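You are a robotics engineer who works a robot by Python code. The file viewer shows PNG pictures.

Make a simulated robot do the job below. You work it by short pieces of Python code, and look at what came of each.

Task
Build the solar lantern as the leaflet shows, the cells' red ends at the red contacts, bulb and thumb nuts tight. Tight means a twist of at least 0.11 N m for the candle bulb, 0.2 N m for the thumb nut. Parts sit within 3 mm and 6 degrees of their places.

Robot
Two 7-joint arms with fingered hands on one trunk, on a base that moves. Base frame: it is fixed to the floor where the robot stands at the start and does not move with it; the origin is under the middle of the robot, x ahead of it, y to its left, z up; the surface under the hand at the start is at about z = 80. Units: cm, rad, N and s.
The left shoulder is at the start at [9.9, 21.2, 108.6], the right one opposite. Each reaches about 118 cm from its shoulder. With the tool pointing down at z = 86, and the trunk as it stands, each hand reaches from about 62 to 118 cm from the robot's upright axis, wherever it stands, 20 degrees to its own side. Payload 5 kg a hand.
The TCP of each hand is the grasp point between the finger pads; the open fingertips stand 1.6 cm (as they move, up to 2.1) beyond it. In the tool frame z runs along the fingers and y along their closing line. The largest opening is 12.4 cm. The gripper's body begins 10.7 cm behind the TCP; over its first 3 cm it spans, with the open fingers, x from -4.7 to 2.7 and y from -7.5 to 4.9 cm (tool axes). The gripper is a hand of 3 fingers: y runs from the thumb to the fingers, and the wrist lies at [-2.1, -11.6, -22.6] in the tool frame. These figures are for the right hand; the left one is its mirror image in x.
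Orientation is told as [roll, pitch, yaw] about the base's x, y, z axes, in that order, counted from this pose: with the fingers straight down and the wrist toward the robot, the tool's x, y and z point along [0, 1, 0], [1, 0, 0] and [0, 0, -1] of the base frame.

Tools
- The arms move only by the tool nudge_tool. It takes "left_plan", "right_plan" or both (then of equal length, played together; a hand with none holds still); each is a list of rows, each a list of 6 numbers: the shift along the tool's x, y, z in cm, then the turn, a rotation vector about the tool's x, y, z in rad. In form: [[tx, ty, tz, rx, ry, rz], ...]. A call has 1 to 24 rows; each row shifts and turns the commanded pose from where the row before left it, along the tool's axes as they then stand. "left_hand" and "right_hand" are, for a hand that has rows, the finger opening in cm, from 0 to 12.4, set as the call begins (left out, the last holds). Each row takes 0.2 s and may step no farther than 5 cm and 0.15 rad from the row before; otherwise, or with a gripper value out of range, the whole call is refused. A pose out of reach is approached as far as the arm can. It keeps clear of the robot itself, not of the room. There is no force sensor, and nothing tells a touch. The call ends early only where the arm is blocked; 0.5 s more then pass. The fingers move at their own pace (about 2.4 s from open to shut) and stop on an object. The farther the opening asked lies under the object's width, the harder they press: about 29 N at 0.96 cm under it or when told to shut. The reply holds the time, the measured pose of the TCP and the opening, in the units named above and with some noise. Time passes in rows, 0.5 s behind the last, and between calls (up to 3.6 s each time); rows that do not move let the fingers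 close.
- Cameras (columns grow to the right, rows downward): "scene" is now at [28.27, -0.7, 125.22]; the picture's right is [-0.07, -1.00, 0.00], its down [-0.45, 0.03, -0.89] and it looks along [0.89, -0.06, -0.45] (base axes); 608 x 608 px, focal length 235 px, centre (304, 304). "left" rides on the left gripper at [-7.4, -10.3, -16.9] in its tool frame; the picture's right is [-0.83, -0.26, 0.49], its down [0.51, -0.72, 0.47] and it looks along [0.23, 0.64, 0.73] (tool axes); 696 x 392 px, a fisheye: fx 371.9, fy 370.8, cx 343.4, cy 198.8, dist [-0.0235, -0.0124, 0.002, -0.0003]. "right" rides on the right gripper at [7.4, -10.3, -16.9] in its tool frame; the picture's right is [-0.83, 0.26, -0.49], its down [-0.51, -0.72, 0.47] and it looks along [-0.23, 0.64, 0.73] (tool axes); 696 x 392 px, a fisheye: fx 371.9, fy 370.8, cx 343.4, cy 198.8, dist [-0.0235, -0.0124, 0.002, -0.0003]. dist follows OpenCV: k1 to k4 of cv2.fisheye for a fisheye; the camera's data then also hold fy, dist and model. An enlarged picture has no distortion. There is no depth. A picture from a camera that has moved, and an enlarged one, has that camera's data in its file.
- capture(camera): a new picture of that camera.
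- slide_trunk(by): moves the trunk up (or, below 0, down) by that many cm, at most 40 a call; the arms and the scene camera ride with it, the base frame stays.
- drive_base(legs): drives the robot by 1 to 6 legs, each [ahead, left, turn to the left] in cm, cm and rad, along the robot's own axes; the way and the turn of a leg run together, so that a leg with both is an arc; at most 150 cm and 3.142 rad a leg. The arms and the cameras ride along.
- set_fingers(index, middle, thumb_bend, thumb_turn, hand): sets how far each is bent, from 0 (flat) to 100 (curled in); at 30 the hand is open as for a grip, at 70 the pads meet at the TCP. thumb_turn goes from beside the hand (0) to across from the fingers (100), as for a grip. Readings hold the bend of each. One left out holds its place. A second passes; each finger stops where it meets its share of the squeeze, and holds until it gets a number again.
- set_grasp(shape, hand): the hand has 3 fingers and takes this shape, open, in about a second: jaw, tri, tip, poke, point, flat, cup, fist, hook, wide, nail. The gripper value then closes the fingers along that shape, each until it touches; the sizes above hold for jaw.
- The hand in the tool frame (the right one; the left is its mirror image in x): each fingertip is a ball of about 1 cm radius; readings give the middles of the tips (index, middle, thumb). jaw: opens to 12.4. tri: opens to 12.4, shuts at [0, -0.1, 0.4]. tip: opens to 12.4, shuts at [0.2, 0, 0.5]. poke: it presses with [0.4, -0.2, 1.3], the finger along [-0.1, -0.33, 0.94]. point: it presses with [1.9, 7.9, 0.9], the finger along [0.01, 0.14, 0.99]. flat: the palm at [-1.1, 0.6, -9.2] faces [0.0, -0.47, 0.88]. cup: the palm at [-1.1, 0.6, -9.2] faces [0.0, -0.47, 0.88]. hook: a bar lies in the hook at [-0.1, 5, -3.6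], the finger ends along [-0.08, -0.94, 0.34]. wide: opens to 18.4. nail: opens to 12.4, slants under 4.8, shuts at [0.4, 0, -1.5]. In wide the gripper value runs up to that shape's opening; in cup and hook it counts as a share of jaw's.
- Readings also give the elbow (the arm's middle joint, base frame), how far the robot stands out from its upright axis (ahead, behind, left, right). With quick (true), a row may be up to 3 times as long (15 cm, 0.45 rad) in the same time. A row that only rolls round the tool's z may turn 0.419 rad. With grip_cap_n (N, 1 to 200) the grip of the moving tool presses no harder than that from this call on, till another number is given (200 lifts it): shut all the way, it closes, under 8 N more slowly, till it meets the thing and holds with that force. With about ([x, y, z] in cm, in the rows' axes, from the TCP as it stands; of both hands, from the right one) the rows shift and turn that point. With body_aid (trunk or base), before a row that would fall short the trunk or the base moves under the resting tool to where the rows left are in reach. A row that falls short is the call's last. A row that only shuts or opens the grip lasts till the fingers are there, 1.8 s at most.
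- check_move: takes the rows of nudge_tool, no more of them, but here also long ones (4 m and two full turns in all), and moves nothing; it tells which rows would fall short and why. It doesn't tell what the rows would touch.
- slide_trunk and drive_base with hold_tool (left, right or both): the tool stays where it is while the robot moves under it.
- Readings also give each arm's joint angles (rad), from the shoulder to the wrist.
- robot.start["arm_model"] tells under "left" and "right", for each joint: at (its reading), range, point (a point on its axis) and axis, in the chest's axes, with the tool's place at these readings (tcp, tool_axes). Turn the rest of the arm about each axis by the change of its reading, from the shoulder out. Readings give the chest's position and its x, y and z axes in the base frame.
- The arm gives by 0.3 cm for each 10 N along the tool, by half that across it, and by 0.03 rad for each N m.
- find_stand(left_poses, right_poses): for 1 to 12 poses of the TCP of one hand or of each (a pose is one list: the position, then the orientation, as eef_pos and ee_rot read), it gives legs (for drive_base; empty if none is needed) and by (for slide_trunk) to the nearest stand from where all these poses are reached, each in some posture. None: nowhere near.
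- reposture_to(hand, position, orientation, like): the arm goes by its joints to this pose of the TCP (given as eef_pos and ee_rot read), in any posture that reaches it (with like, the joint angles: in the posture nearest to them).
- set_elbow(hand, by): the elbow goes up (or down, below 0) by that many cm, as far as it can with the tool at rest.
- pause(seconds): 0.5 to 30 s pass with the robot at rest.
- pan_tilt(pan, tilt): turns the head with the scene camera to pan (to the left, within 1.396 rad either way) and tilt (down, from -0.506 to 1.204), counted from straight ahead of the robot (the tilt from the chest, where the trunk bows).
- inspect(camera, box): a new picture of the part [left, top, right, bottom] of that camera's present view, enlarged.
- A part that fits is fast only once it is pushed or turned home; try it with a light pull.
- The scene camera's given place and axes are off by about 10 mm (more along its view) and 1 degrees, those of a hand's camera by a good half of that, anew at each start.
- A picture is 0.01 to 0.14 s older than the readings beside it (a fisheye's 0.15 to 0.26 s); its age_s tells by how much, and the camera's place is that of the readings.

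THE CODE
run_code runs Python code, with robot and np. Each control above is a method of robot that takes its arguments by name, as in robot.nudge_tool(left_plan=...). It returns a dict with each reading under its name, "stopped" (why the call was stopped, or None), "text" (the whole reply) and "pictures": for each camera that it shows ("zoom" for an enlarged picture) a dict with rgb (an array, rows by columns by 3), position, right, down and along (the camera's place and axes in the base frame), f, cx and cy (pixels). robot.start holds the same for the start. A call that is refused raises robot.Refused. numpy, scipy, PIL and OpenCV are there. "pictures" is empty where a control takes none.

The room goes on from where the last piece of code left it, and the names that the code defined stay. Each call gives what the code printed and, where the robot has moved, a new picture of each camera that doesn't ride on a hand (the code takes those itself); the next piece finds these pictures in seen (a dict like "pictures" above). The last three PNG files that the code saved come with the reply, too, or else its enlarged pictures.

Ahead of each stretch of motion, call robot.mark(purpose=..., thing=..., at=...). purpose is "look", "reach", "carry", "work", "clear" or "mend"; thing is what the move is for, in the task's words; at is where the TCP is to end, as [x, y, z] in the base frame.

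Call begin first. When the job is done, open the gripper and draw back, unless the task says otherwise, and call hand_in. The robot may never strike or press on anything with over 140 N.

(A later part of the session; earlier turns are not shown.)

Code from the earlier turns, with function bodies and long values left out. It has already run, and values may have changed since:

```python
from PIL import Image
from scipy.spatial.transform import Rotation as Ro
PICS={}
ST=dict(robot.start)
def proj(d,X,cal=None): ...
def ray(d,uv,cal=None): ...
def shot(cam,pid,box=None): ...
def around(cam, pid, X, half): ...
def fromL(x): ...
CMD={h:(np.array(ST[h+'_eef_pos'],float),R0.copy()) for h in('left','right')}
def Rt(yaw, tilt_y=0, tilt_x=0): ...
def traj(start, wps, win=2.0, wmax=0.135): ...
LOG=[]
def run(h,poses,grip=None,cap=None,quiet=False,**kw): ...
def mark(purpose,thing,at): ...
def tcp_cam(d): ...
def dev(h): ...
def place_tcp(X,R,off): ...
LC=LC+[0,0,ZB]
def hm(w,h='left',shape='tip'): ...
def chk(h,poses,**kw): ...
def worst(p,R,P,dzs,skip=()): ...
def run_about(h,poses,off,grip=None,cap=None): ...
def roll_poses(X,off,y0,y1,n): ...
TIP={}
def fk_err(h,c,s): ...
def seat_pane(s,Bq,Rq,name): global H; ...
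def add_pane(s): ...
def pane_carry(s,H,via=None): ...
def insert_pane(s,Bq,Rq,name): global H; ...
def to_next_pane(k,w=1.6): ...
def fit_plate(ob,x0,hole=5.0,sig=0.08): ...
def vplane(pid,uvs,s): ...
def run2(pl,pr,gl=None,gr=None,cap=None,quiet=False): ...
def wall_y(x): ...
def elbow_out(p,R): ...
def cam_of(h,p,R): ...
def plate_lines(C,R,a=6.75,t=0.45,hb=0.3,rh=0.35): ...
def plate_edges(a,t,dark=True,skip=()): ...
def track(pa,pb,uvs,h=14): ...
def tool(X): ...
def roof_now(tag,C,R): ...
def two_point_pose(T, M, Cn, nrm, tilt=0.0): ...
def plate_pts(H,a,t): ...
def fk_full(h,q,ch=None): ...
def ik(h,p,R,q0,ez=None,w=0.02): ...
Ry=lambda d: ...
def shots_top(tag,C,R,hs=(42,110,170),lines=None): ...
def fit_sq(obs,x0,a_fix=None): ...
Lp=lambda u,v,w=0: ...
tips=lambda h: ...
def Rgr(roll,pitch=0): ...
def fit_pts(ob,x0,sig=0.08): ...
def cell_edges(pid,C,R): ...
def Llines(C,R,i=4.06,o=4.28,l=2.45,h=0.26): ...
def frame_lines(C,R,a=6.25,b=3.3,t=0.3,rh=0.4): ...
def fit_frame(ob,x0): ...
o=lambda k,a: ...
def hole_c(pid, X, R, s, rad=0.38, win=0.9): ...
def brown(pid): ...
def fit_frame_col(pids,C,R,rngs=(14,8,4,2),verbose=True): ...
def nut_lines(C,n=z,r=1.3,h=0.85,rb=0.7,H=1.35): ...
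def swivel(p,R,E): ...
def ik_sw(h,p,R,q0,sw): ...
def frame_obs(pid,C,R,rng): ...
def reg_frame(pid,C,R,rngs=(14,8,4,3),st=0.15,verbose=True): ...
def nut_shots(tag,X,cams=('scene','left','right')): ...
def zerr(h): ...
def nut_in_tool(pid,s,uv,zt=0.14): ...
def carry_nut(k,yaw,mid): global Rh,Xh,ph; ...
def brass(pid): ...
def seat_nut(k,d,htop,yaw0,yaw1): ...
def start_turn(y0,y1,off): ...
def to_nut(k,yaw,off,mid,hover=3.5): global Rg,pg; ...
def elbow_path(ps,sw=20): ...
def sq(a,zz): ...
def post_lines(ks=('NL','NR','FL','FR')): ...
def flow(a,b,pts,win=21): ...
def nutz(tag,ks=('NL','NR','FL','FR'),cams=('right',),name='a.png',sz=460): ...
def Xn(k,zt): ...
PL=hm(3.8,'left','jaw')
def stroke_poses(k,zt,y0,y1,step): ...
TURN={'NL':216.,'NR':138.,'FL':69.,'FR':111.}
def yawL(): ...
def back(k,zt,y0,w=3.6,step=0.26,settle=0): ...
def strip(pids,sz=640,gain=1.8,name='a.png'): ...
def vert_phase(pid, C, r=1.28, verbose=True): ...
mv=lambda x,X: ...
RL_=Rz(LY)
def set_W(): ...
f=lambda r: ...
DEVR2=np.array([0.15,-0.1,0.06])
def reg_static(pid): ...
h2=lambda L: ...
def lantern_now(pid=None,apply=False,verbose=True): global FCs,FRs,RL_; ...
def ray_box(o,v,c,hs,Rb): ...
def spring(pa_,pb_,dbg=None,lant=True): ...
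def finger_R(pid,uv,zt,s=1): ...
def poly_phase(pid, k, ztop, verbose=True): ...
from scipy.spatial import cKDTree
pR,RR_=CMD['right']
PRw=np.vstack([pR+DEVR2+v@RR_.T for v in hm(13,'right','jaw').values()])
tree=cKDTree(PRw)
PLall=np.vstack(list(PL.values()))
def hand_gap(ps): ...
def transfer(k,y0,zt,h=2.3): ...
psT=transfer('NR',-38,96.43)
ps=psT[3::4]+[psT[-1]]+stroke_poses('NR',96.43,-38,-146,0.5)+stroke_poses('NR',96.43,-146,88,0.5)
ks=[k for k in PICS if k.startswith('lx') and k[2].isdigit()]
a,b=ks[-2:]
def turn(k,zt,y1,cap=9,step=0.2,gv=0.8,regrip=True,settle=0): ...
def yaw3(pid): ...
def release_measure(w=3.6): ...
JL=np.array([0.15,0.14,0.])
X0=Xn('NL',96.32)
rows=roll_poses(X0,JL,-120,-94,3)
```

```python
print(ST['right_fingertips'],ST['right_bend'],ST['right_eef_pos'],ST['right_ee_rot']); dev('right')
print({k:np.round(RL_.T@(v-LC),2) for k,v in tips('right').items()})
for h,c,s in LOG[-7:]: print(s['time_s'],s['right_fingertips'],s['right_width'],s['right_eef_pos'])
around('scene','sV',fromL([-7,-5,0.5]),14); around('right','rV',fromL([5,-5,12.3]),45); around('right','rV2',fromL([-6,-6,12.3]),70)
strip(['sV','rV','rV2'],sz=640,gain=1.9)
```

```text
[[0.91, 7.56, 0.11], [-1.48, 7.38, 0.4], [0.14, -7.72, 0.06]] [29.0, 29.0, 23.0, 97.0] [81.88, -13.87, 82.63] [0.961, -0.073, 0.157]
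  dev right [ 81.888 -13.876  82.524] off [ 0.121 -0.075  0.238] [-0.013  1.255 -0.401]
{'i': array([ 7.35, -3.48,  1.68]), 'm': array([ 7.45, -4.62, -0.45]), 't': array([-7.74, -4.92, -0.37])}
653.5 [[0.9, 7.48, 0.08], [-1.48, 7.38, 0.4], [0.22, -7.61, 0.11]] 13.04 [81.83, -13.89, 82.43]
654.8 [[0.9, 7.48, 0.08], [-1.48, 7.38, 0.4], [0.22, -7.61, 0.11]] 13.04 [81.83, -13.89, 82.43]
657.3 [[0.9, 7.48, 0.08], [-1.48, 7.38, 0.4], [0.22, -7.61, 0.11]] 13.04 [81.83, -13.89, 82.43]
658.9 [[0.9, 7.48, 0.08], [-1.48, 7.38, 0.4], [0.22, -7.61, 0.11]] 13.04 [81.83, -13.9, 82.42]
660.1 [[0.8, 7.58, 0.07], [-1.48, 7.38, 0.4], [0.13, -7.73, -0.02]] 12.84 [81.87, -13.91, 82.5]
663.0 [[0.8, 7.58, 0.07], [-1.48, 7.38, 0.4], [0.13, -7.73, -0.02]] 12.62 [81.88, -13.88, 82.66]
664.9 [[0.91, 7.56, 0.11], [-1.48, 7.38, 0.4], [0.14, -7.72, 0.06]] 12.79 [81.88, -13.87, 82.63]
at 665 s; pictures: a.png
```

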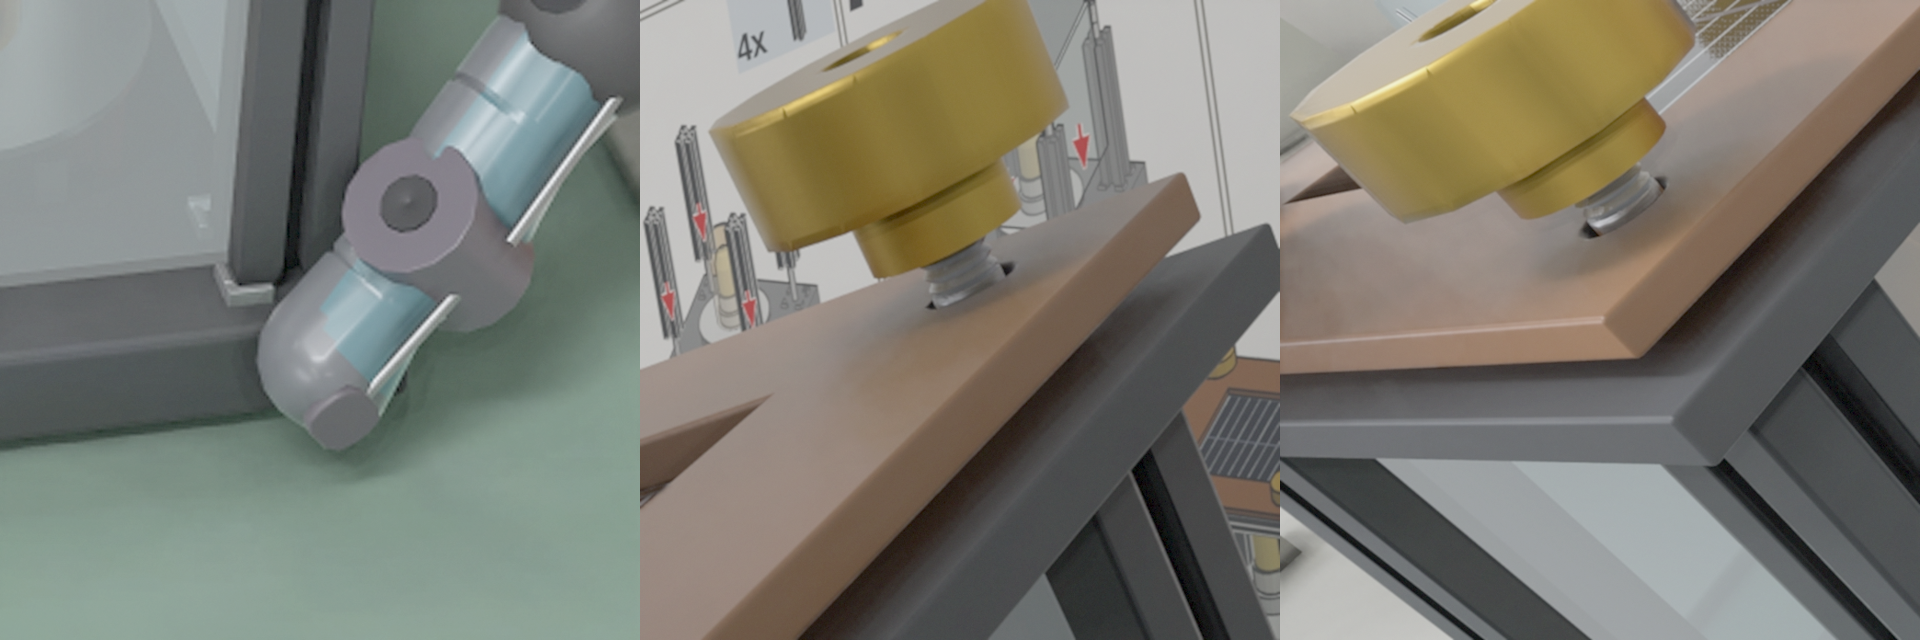

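```python
JL=np.array([0.2,0.14,0.])
back('NL',96.33,15,settle=1)
around('right','rW',TIP['NL']-[0,0,1.45],20); around('right','rW2',TIP['NL']-[0,0,0.9],45); around('left','lW',TIP['NL'],50); poly_phase('lW','NL',96.08)
strip(['rQ','rW'],sz=950,gain=2.0); strip(['rP','rW2'],sz=950,gain=2.0,name='b.png')
```

```text
left t 667.7 pos [75.81 -5.17 96.3 ] err [-0.098  0.092 -0.09 ] rot err(deg) [-0.111 -0.03   0.298] w 3.86 stopped None
  phase lW 11.2 [-0.05 -0.07  1.31]
at 668 s; pictures: scene, a.png, b.png
```

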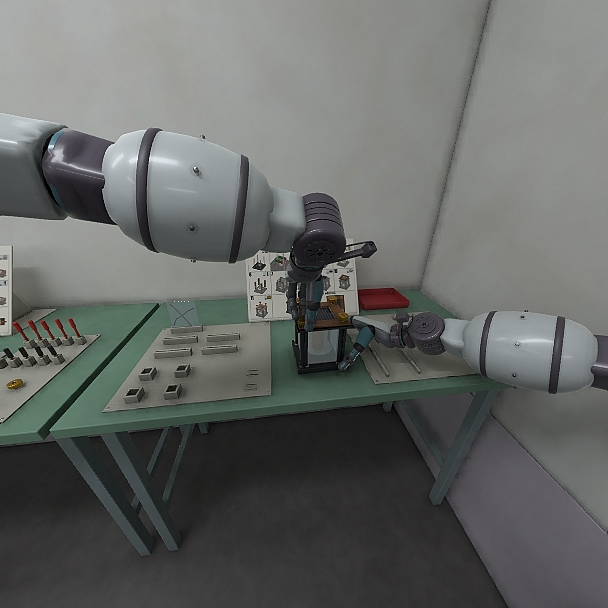

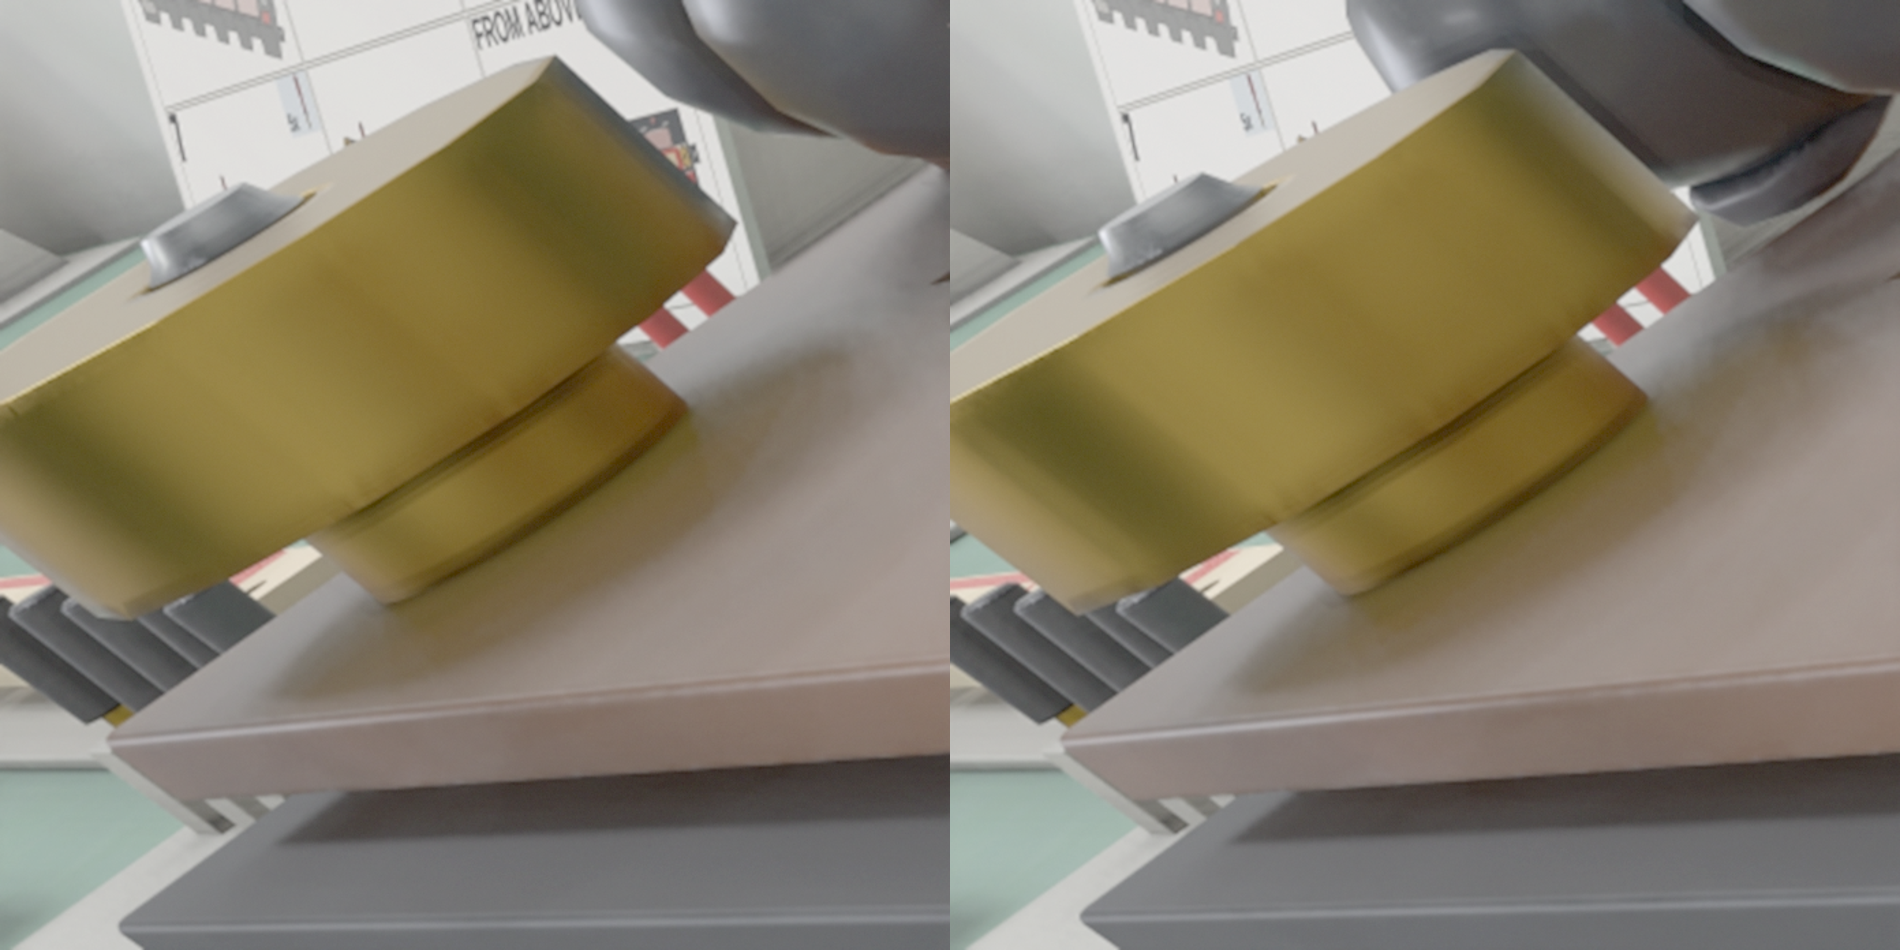

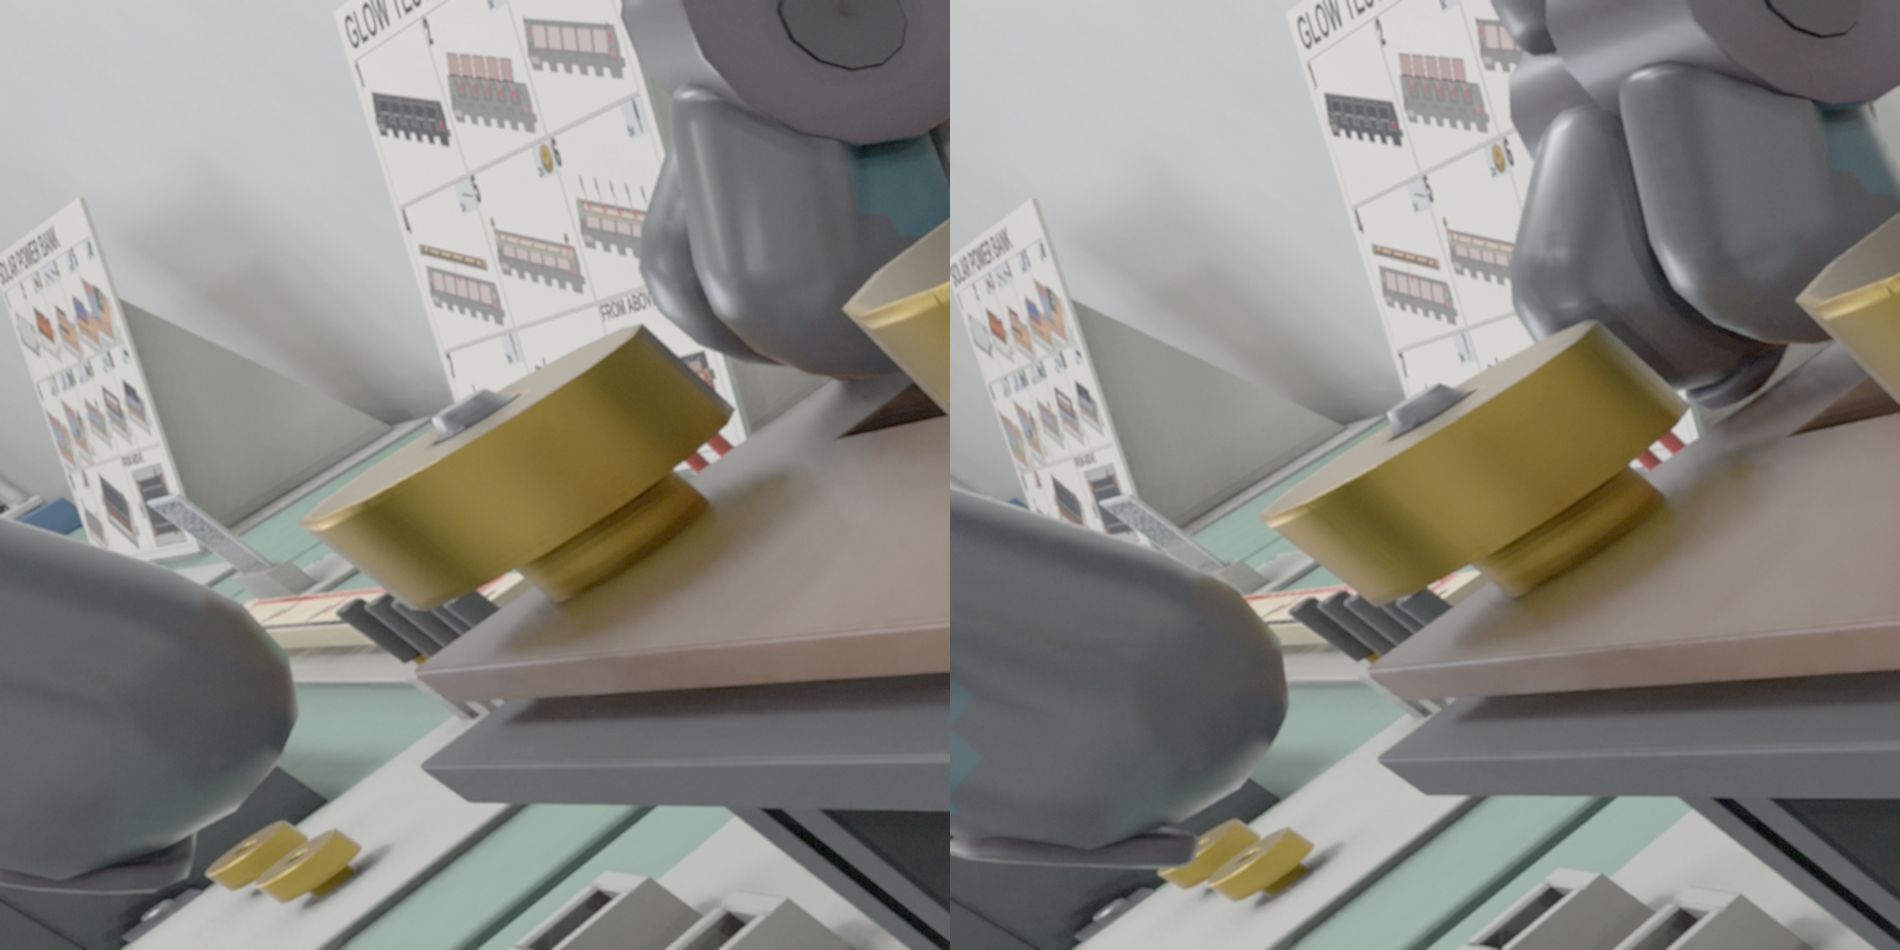

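```python
lantern_now(apply=True)
JL=np.array([0.28,0.15,0.]); DEVL=np.array([-0.13,0.27,-0.06])
psT=transfer('NR',100,96.45)
ps=psT[3::4]+[psT[-1]]+stroke_poses('NR',96.43,100,-150,0.5)+stroke_poses('NR',96.43,-150,100,0.6)
r=chk('left',ps); print(hand_gap(stroke_poses('NR',96.33,-150,100,0.2)))
if 'every row' in r['text']:
    mark('reach','thumb nut',psT[-1][0]); run('left',psT,grip=3.8); print(ST['left_joint angles'],ST['left_elbow'])
    around('left','lY',TIP['NR'],50); around('scene','sY',TIP['NR']-[0,0,0.3],12); around('right','rY',TIP['NL']-[0,0,0.9],45); strip(['lY','sY','rY']); lantern_now()
```

```text
lantern d [-0.084  0.101] dyaw 0.2 n 13 14 med 0.09 {'NL': [0.02, 0.0], 'NR': [0.02, 0.0], 'FL': [0.02, 0.01], 'FR': [0.02, 0.01]}
14 [0.73, 0.77, 0.97, 1.09, 1.12, 1.2, 1.3, 1.1, 1.1, 1.15, 1.04, 0.55, 0.49, 0.48] hands 4.98
every row is in reach
left fingertips at the last pose, as now bent (base frame): [[77.6, -12.2, 95.9], [75.3, -12.5, 95.9], [77.8, -17.8, 96.0]]
4.3
left t 671.0 pos [ 77.22 -14.97  96.28] err [-0.12   0.126 -0.23 ] rot err(deg) [-0.053 -0.358 -0.019] w 3.94 stopped None
[2.585, -0.154, -1.965, 1.056, 1.92, -2.005, 2.801] [53.9, 10.65, 124.66]
  lantern d [-0.088  0.093] dyaw 0.17 n 7 12 med 0.15 {'NL': [-0.0, -0.01], 'NR': [-0.01, -0.01], 'FL': [-0.0, -0.01], 'FR': [-0.01, -0.01]}
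at 671 s; pictures: scene, a.png
```

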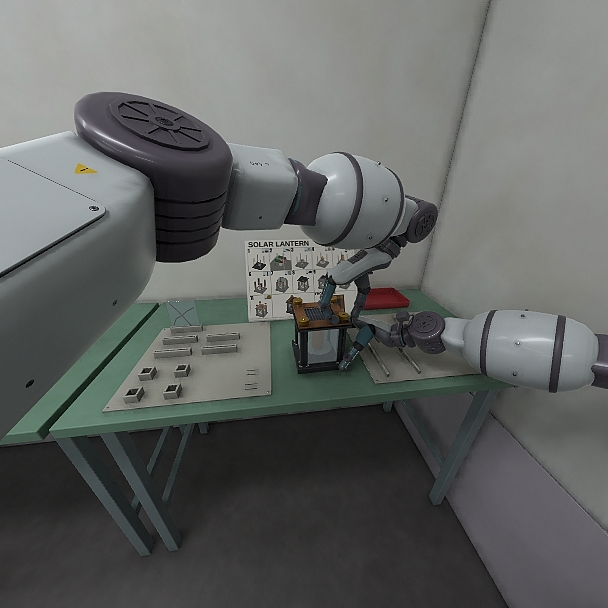

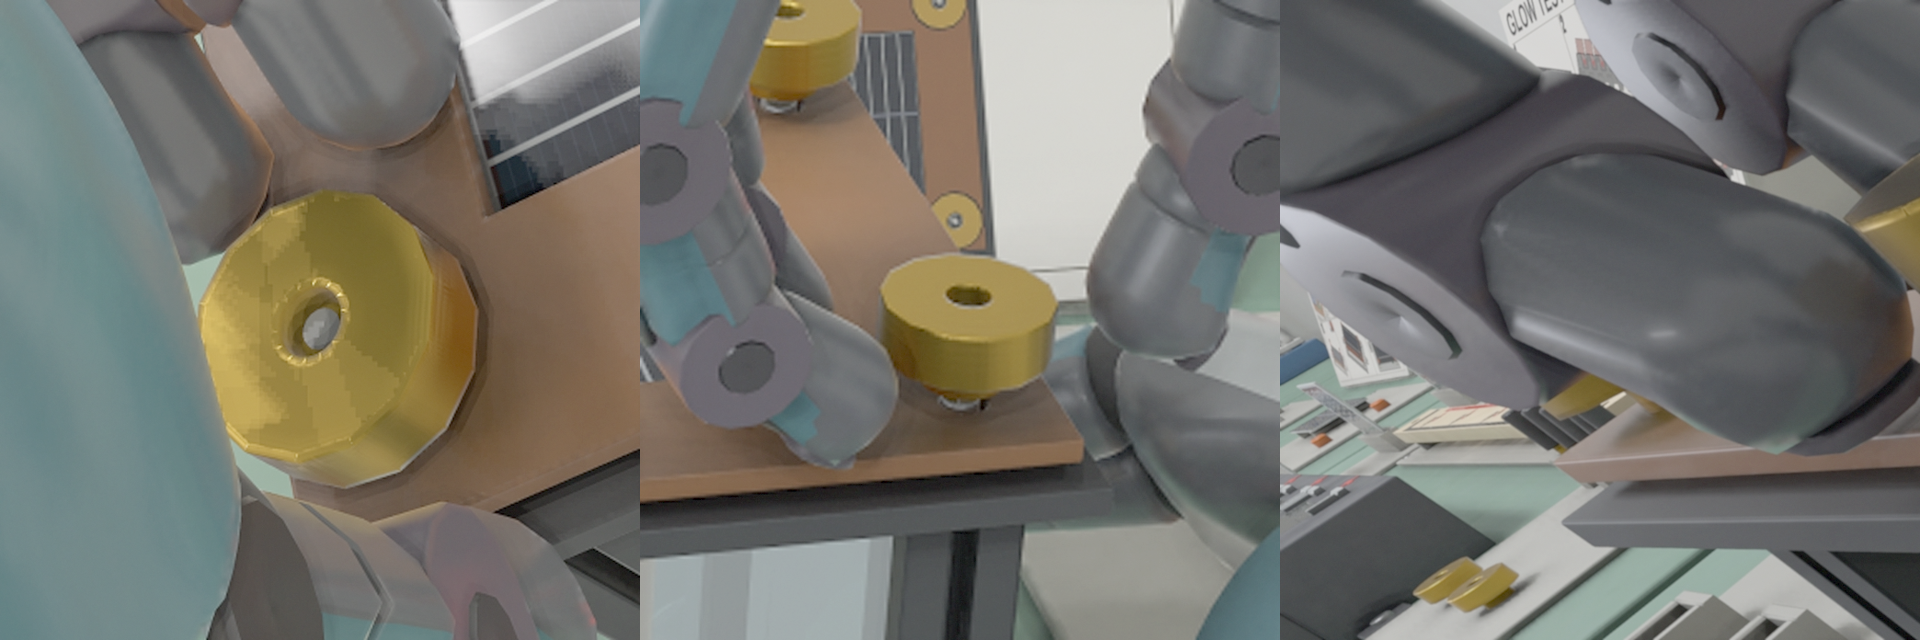

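```python
print(nut_in_tool('lY',640/696,(312,322),-0.15))
def cycle(k,zt,zn,y1,y0n,gv=1.0,measure=False):
    if not turn(k,zt,y1,cap=9,step=0.205,gv=gv): print('STOP grip'); return False
    if not back(k,zn,y0n): print('STOP back'); return False
    sh=lantern_now(verbose=False)
    if sh is None: return False
    print('    shift',sh[k],'Rw',ST['right_width'])
    return np.hypot(*sh[k])<0.3 and ST['right_width']>12.45
ok=True
for zt,zn in((96.50,96.50),(96.50,96.48),(96.48,96.43)):
    ok=cycle('NR',zt,zn,-150,96)
    if not ok: break
around('left','lY',TIP['NR'],50); around('scene','sY',TIP['NR']-[0,0,0.3],12); around('right','rY',TIP['NR']-[0,0,0.9],80); strip(['lY','sY','rY']); lantern_now()
```

```text
[ 0.272  0.042 -0.15 ]
Traceback (most recent call last):
  File "code358", line 12, in <module>
    ok=cycle('NR',zt,zn,-150,96)
  File "code358", line 4, in cycle
    if not turn(k,zt,y1,cap=9,step=0.205,gv=gv): print('STOP grip'); return False
           ~~~~^^^^^^^^^^^^^^^^^^^^^^^^^^^^^^^^
  File "code354", line 6, in turn
    mark('work','thumb nut',ps[-1][0]); r=run_about('left',lead+ps+[ps[-1]]*settle,JL,grip=gv if regrip else None,cap=cap if regrip else None); TURN[k]+=y0-y1
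                                          ~~~~~~~~~^^^^^^^^^^^^^^^^^^^^^^^^^^^^^^^^^^^^^^^^^^^^^^^^^^^^^^^^^^^^^^^^^^^^^^^^^^^^^^^^^^^^^^^^^^^
  File "code125", line 9, in run_about
    r=upd(robot.nudge_tool(**a)); CMD[h]=(p.copy(),R.copy()); LOG.append((h,CMD[h],dict(ST)))
          ~~~~~~~~~~~~~~~~^^^^^
Refused: the rows must be a list of 1 to 24 entries
at 671 s; pictures: none, as the robot has not moved
```

```python
def cycle(k,zt,zn,y1,y0n,gv=1.0):
    if not turn(k,zt,y1,cap=9,step=0.21,gv=gv): print('STOP grip'); return False
    if not back(k,zn,y0n): print('STOP back'); return False
    sh=lantern_now(verbose=False)
    if sh is None: return False
    print('    shift',sh[k],'Rw',ST['right_width'])
    return np.hypot(*sh[k])<0.3 and ST['right_width']>12.45
ok=True
for zt,zn in((96.50,96.50),(96.50,96.48),(96.48,96.43)):
    ok=cycle('NR',zt,zn,-150,96)
    if not ok: break
around('left','lY',TIP['NR'],50); around('scene','sY',TIP['NR']-[0,0,0.3],12); around('right','rY',TIP['NR']-[0,0,0.9],80); strip(['lY','sY','rY']); lantern_now()
```

```text
left t 676.8 pos [ 76.86 -14.33  96.43] err [-0.168  0.349 -0.13 ] rot err(deg) [-0.467 -0.337  0.343] w 1.51 stopped None
    NR turn 388 tips [[-0.83, 1.65, 0.5], [1.5, 1.84, 0.54], [-0.05, -1.91, 0.43]] gap 3.66 yawerr 0.32 R [81.85, -13.86, 82.62] 12.95
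left t 682.1 pos [ 77.2  -14.99  96.31] err [-0.132  0.127 -0.25 ] rot err(deg) [ 0.043 -0.399  0.314] w 3.44 stopped None
    shift [-0.0, 0.0] Rw 12.75
left t 687.7 pos [ 77.03 -14.52  96.42] err [ 0.002  0.159 -0.14 ] rot err(deg) [-0.66  -0.118  0.173] w 1.6 stopped None
    NR turn 634 tips [[-0.98, 1.64, 0.34], [1.64, 1.72, 0.39], [-0.01, -1.77, 0.4]] gap 3.45 yawerr 0.11 R [81.87, -13.87, 82.62] 12.94
left t 693.1 pos [ 77.24 -14.91  96.43] err [-0.092  0.207 -0.11 ] rot err(deg) [-0.127 -0.417  0.429] w 3.53 stopped None
    shift [-0.01, 0.01] Rw 12.95
left t 698.8 pos [ 76.88 -14.38  96.38] err [-0.148  0.299 -0.16 ] rot err(deg) [-0.475 -0.209  0.229] w 1.78 stopped None
    NR turn 880 tips [[-0.77, 1.79, 0.41], [1.64, 1.81, 0.49], [0.0, -1.85, 0.38]] gap 3.65 yawerr 0.18 R [81.88, -13.87, 82.64] 12.91
left t 704.2 pos [ 77.33 -14.99  96.35] err [-0.002  0.127 -0.14 ] rot err(deg) [-0.077 -0.354  0.372] w 3.53 stopped None
    shift [-0.0, -0.0] Rw 12.94
  lantern d [-0.122  0.129] dyaw 0.58 n 7 11 med 0.17 {'NL': [-0.07, -0.01], 'NR': [-0.0, -0.0], 'FL': [-0.07, 0.06], 'FR': [-0.01, 0.06]}
at 704 s; pictures: scene, a.png
```

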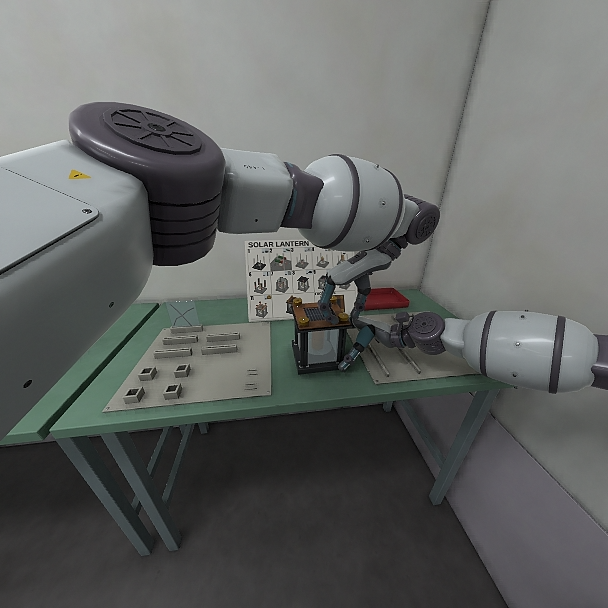

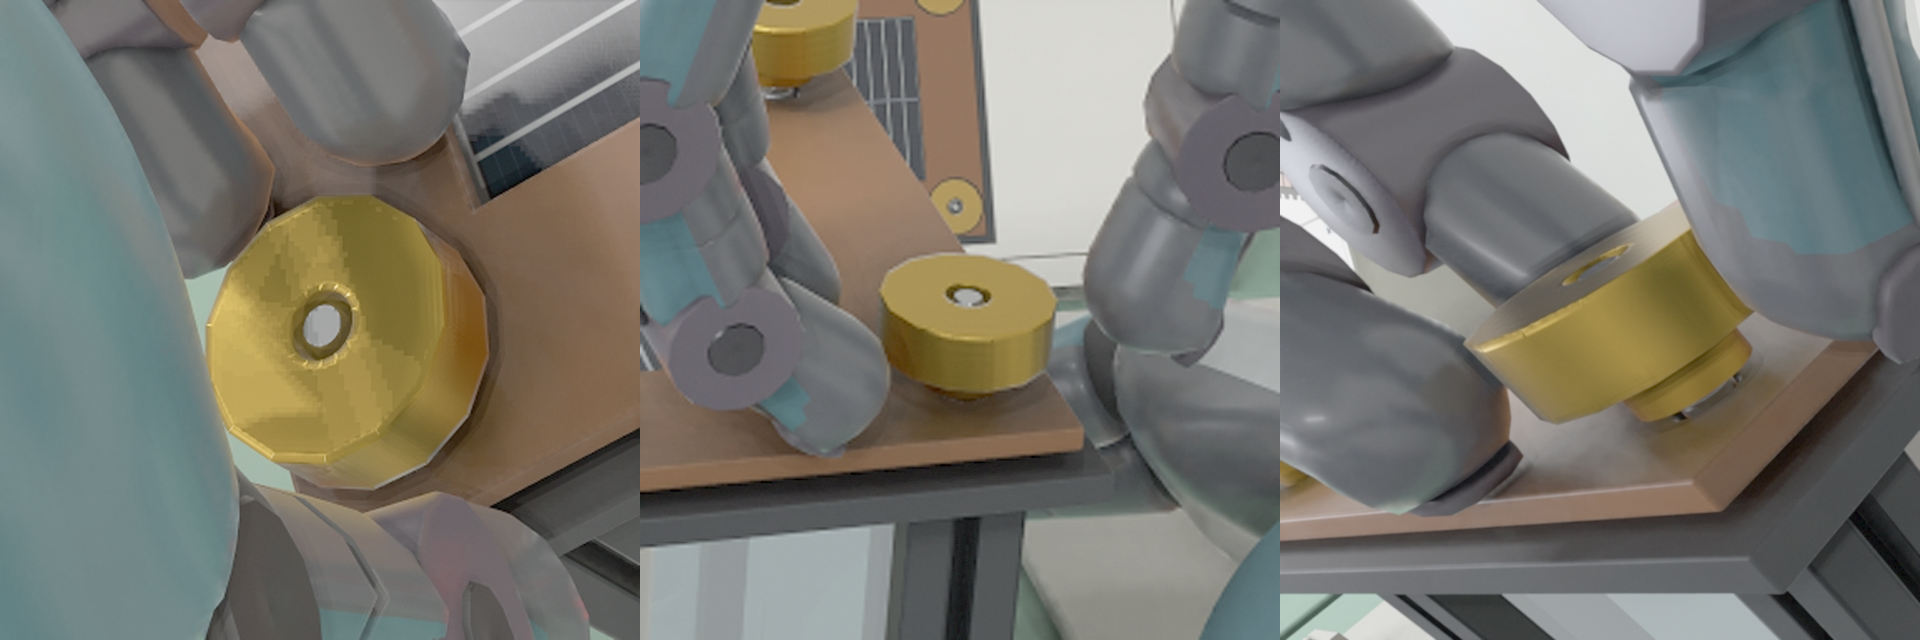

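```python
ok=cycle('NR',96.43,96.38,-150,96)
if ok:
    ok=turn('NR',96.38,-150,cap=9,step=0.21,gv=1.0)
    print(release_measure())
    if ok:
        p,R=CMD['left']; rows=roll_poses(p+R@JL,JL,-150,96,18); rows+=[(place_tcp(Xn('NR',96.36),Rt(96),JL),Rt(96))]
        mark('work','thumb nut',rows[-1][0]); run_about('left',rows,JL)
around('left','lZ',TIP['NR'],50); around('right','rZ',TIP['NR']-[0,0,1.0],55); strip(['lZ','rZ'],sz=950); lantern_now()
```

```text
left t 710.1 pos [ 76.99 -14.51  96.39] err [-0.038  0.169 -0.1  ] rot err(deg) [-0.041 -0.157  0.343] w 1.5 stopped None
    NR turn 1126 tips [[-0.91, 1.59, 0.43], [1.58, 1.52, 0.46], [-0.08, -1.78, 0.34]] gap 3.34 yawerr 0.38 R [81.87, -13.87, 82.62] 12.94
left t 715.4 pos [ 77.28 -14.88  96.19] err [-0.052  0.237 -0.25 ] rot err(deg) [ 0.013 -0.114  0.543] w 3.56 stopped None
    shift [-0.01, -0.0] Rw 12.9
left t 721.2 pos [ 76.92 -14.39  96.29] err [-0.108  0.289 -0.15 ] rot err(deg) [-0.276 -0.095  0.687] w 1.69 stopped None
    NR turn 1372 tips [[-0.9, 1.63, 0.42], [1.49, 1.73, 0.38], [-0.22, -1.56, 0.33]] gap 3.24 yawerr 0.76 R [81.88, -13.91, 82.63] 12.8
  readings spring-back deg [0.01 0.04 0.  ] => 0.009 Nm
  spring n 53 TCP shift [-0.022 -0.11   0.087] rot deg [0.326 1.197 0.17 ] sd 0.349 med 0.136 => twist -0.099 Nm
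(np.float64(-0.09905233873748716), np.float64(0.008891411448346645))
left t 727.4 pos [ 77.23 -14.92  96.26] err [-0.102  0.197 -0.16 ] rot err(deg) [ 0.044 -0.399  0.715] w 3.69 stopped None
  lantern d [-0.126  0.152] dyaw 0.68 n 7 9 med 0.13 {'NL': [-0.08, 0.01], 'NR': [0.0, 0.01], 'FL': [-0.09, 0.09], 'FR': [-0.01, 0.1]}
at 727 s; pictures: scene, a.png
```

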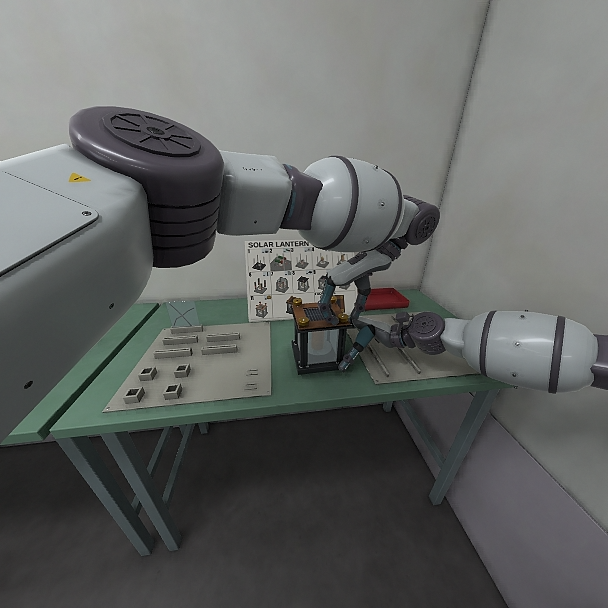

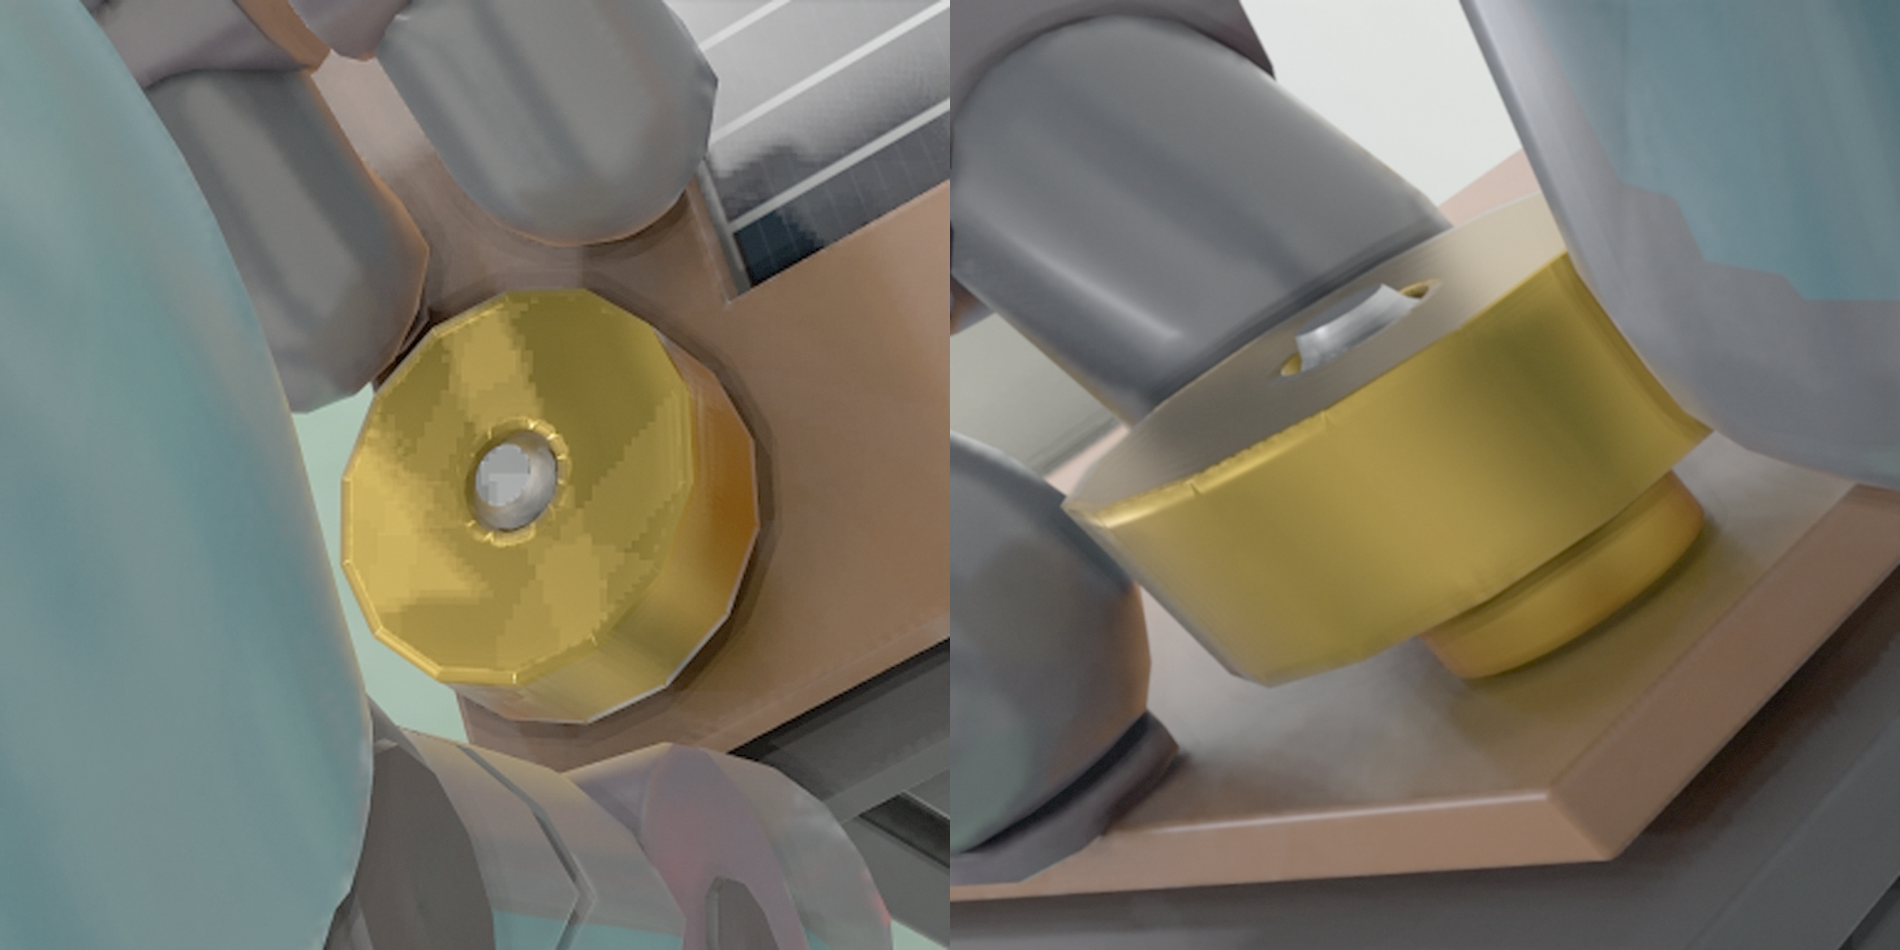

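```python
def z_on_axis(pid,uv,k,s=1):
    o,v=ray(pid,np.array(uv,float)/s); d=TIP[k][:2]-o[:2]; t=d@v[:2]/(v[:2]@v[:2]); return (o+v*t)[2]
def tipcrop(pid,k,half=110,sz=880,gain=1.8):
    q=proj(pid,TIP[k]); box=(int(q[0]-half),int(q[1]-half),int(q[0]+half),int(q[1]+half))
    a=(255*(PICS[pid]['rgb']/255.)**(1/gain)).astype(np.uint8); return np.array(Image.fromarray(a).crop(box).resize((sz,sz),Image.BICUBIC)),box,sz/(2*half)
around('right','rZ2',TIP['NR'],26)
A1,b1,s1=tipcrop('rW','NL',half=130); A2,b2,s2=tipcrop('rZ2','NR',half=200); Image.fromarray(np.hstack([A1,A2])).save('a.png'); print(b1,s1,b2,s2)
```

```text
(-1, 21, 258, 281) 3.3846153846153846 (172, 163, 572, 563) 2.2
at 727 s; pictures: a.png
```

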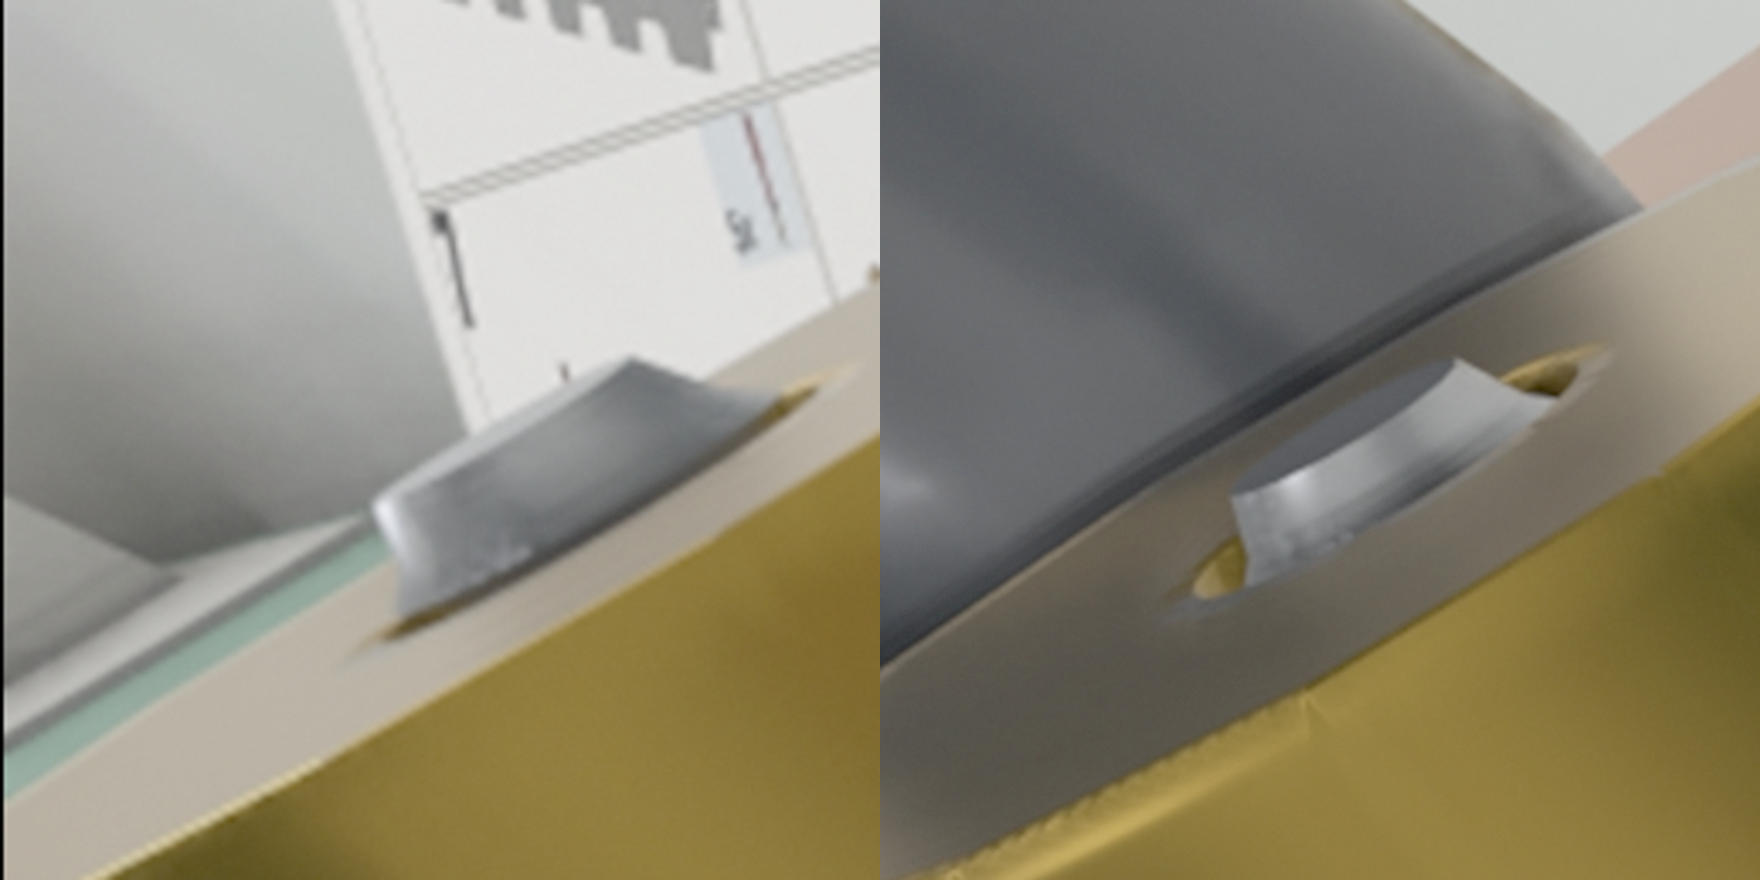

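```python
def protr(pid,k,box,s,tip,hole):
    f=lambda uv: np.array(uv,float)/s+box[:2]; return z_on_axis(pid,f(tip),k)-z_on_axis(pid,f(hole),k)
pNL=protr('rW','NL',b1,s1,(503,430),(601,512)); pNR=protr('rZ2','NR',b2,s2,(464,427.5),(512,482)); print(pNL,pNR,(pNL-pNR)*3600)
dev('left')
```

```text
0.17147338832266712 0.10645652460736699 234.06070937508048
  dev left [ 77.224 -15.01   96.24 ] off [-0.108  0.107 -0.18 ] [-0.093 -0.507  0.621]
at 727 s; pictures: none, as the robot has not moved
```

```python
def tighten(k,zt,ya,yb,cap=23,gv=0.45):
    global JL
    JL0=JL.copy(); JL=np.array([0.15,0.14,0.]); y=yawL(); X0=Xn(k,zt); n=int(np.ceil(np.radians(abs(ya-y))/0.24))+1
    rows=[CMD['left'],(place_tcp(X0,Rt(y),JL),Rt(y))]+roll_poses(X0,JL,y,ya,n); mark('work','thumb nut',rows[-1][0]); run_about('left',rows,JL,grip=3.4)
    around('left','lt0',TIP[k],50)
    turn(k,zt,yb,cap=cap,step=0.135,gv=gv)
    tq=release_measure(); JL=JL0
    around('left','lt1',TIP[k],50); lantern_now(); return tq
ok=turn('NR',96.37,-150,cap=9,step=0.21,gv=1.0)
tq=tighten('NR',96.35,-84,-120)
around('right','rZ3',TIP['NR']-[0,0,1.0],55); strip(['lt0','lt1','rZ3'])
```

```text
left t 733.0 pos [ 76.89 -14.45  96.29] err [-0.138  0.229 -0.14 ] rot err(deg) [-0.38  -0.486  0.4  ] w 1.27 stopped None
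    NR turn 1618 tips [[-0.91, 1.34, 0.46], [1.59, 1.35, 0.34], [-0.24, -1.54, 0.27]] gap 2.88 yawerr 0.44 R [81.81, -13.95, 82.49] 12.95
left t 736.1 pos [ 76.83 -14.77  96.22] err [-0.044  0.103 -0.19 ] rot err(deg) [ 0.019 -0.171  0.577] w 3.54 stopped None
left t 738.4 pos [ 76.81 -14.52  96.28] err [-0.168  0.28  -0.13 ] rot err(deg) [-0.313 -0.086  0.596] w 0.9 stopped None
    NR turn 1654 tips [[-0.93, 1.44, 0.5], [1.58, 1.02, 0.45], [-0.4, -1.4, 0.37]] gap 2.63 yawerr 0.58 R [81.82, -13.91, 82.52] 12.92
  readings spring-back deg [0.19 0.15 0.23] => 0.109 Nm
  spring n 166 TCP shift [-0.006 -0.136  0.01 ] rot deg [ 0.012 -0.031 -0.379] sd 0.023 med 0.17 => twist 0.22 Nm
  lantern d [-0.219  0.197] dyaw 1.17 n 7 7 med 0.23 {'NL': [-0.21, 0.0], 'NR': [-0.04, 0.02], 'FL': [-0.23, 0.17], 'FR': [-0.06, 0.19]}
at 740 s; pictures: scene, a.png
```

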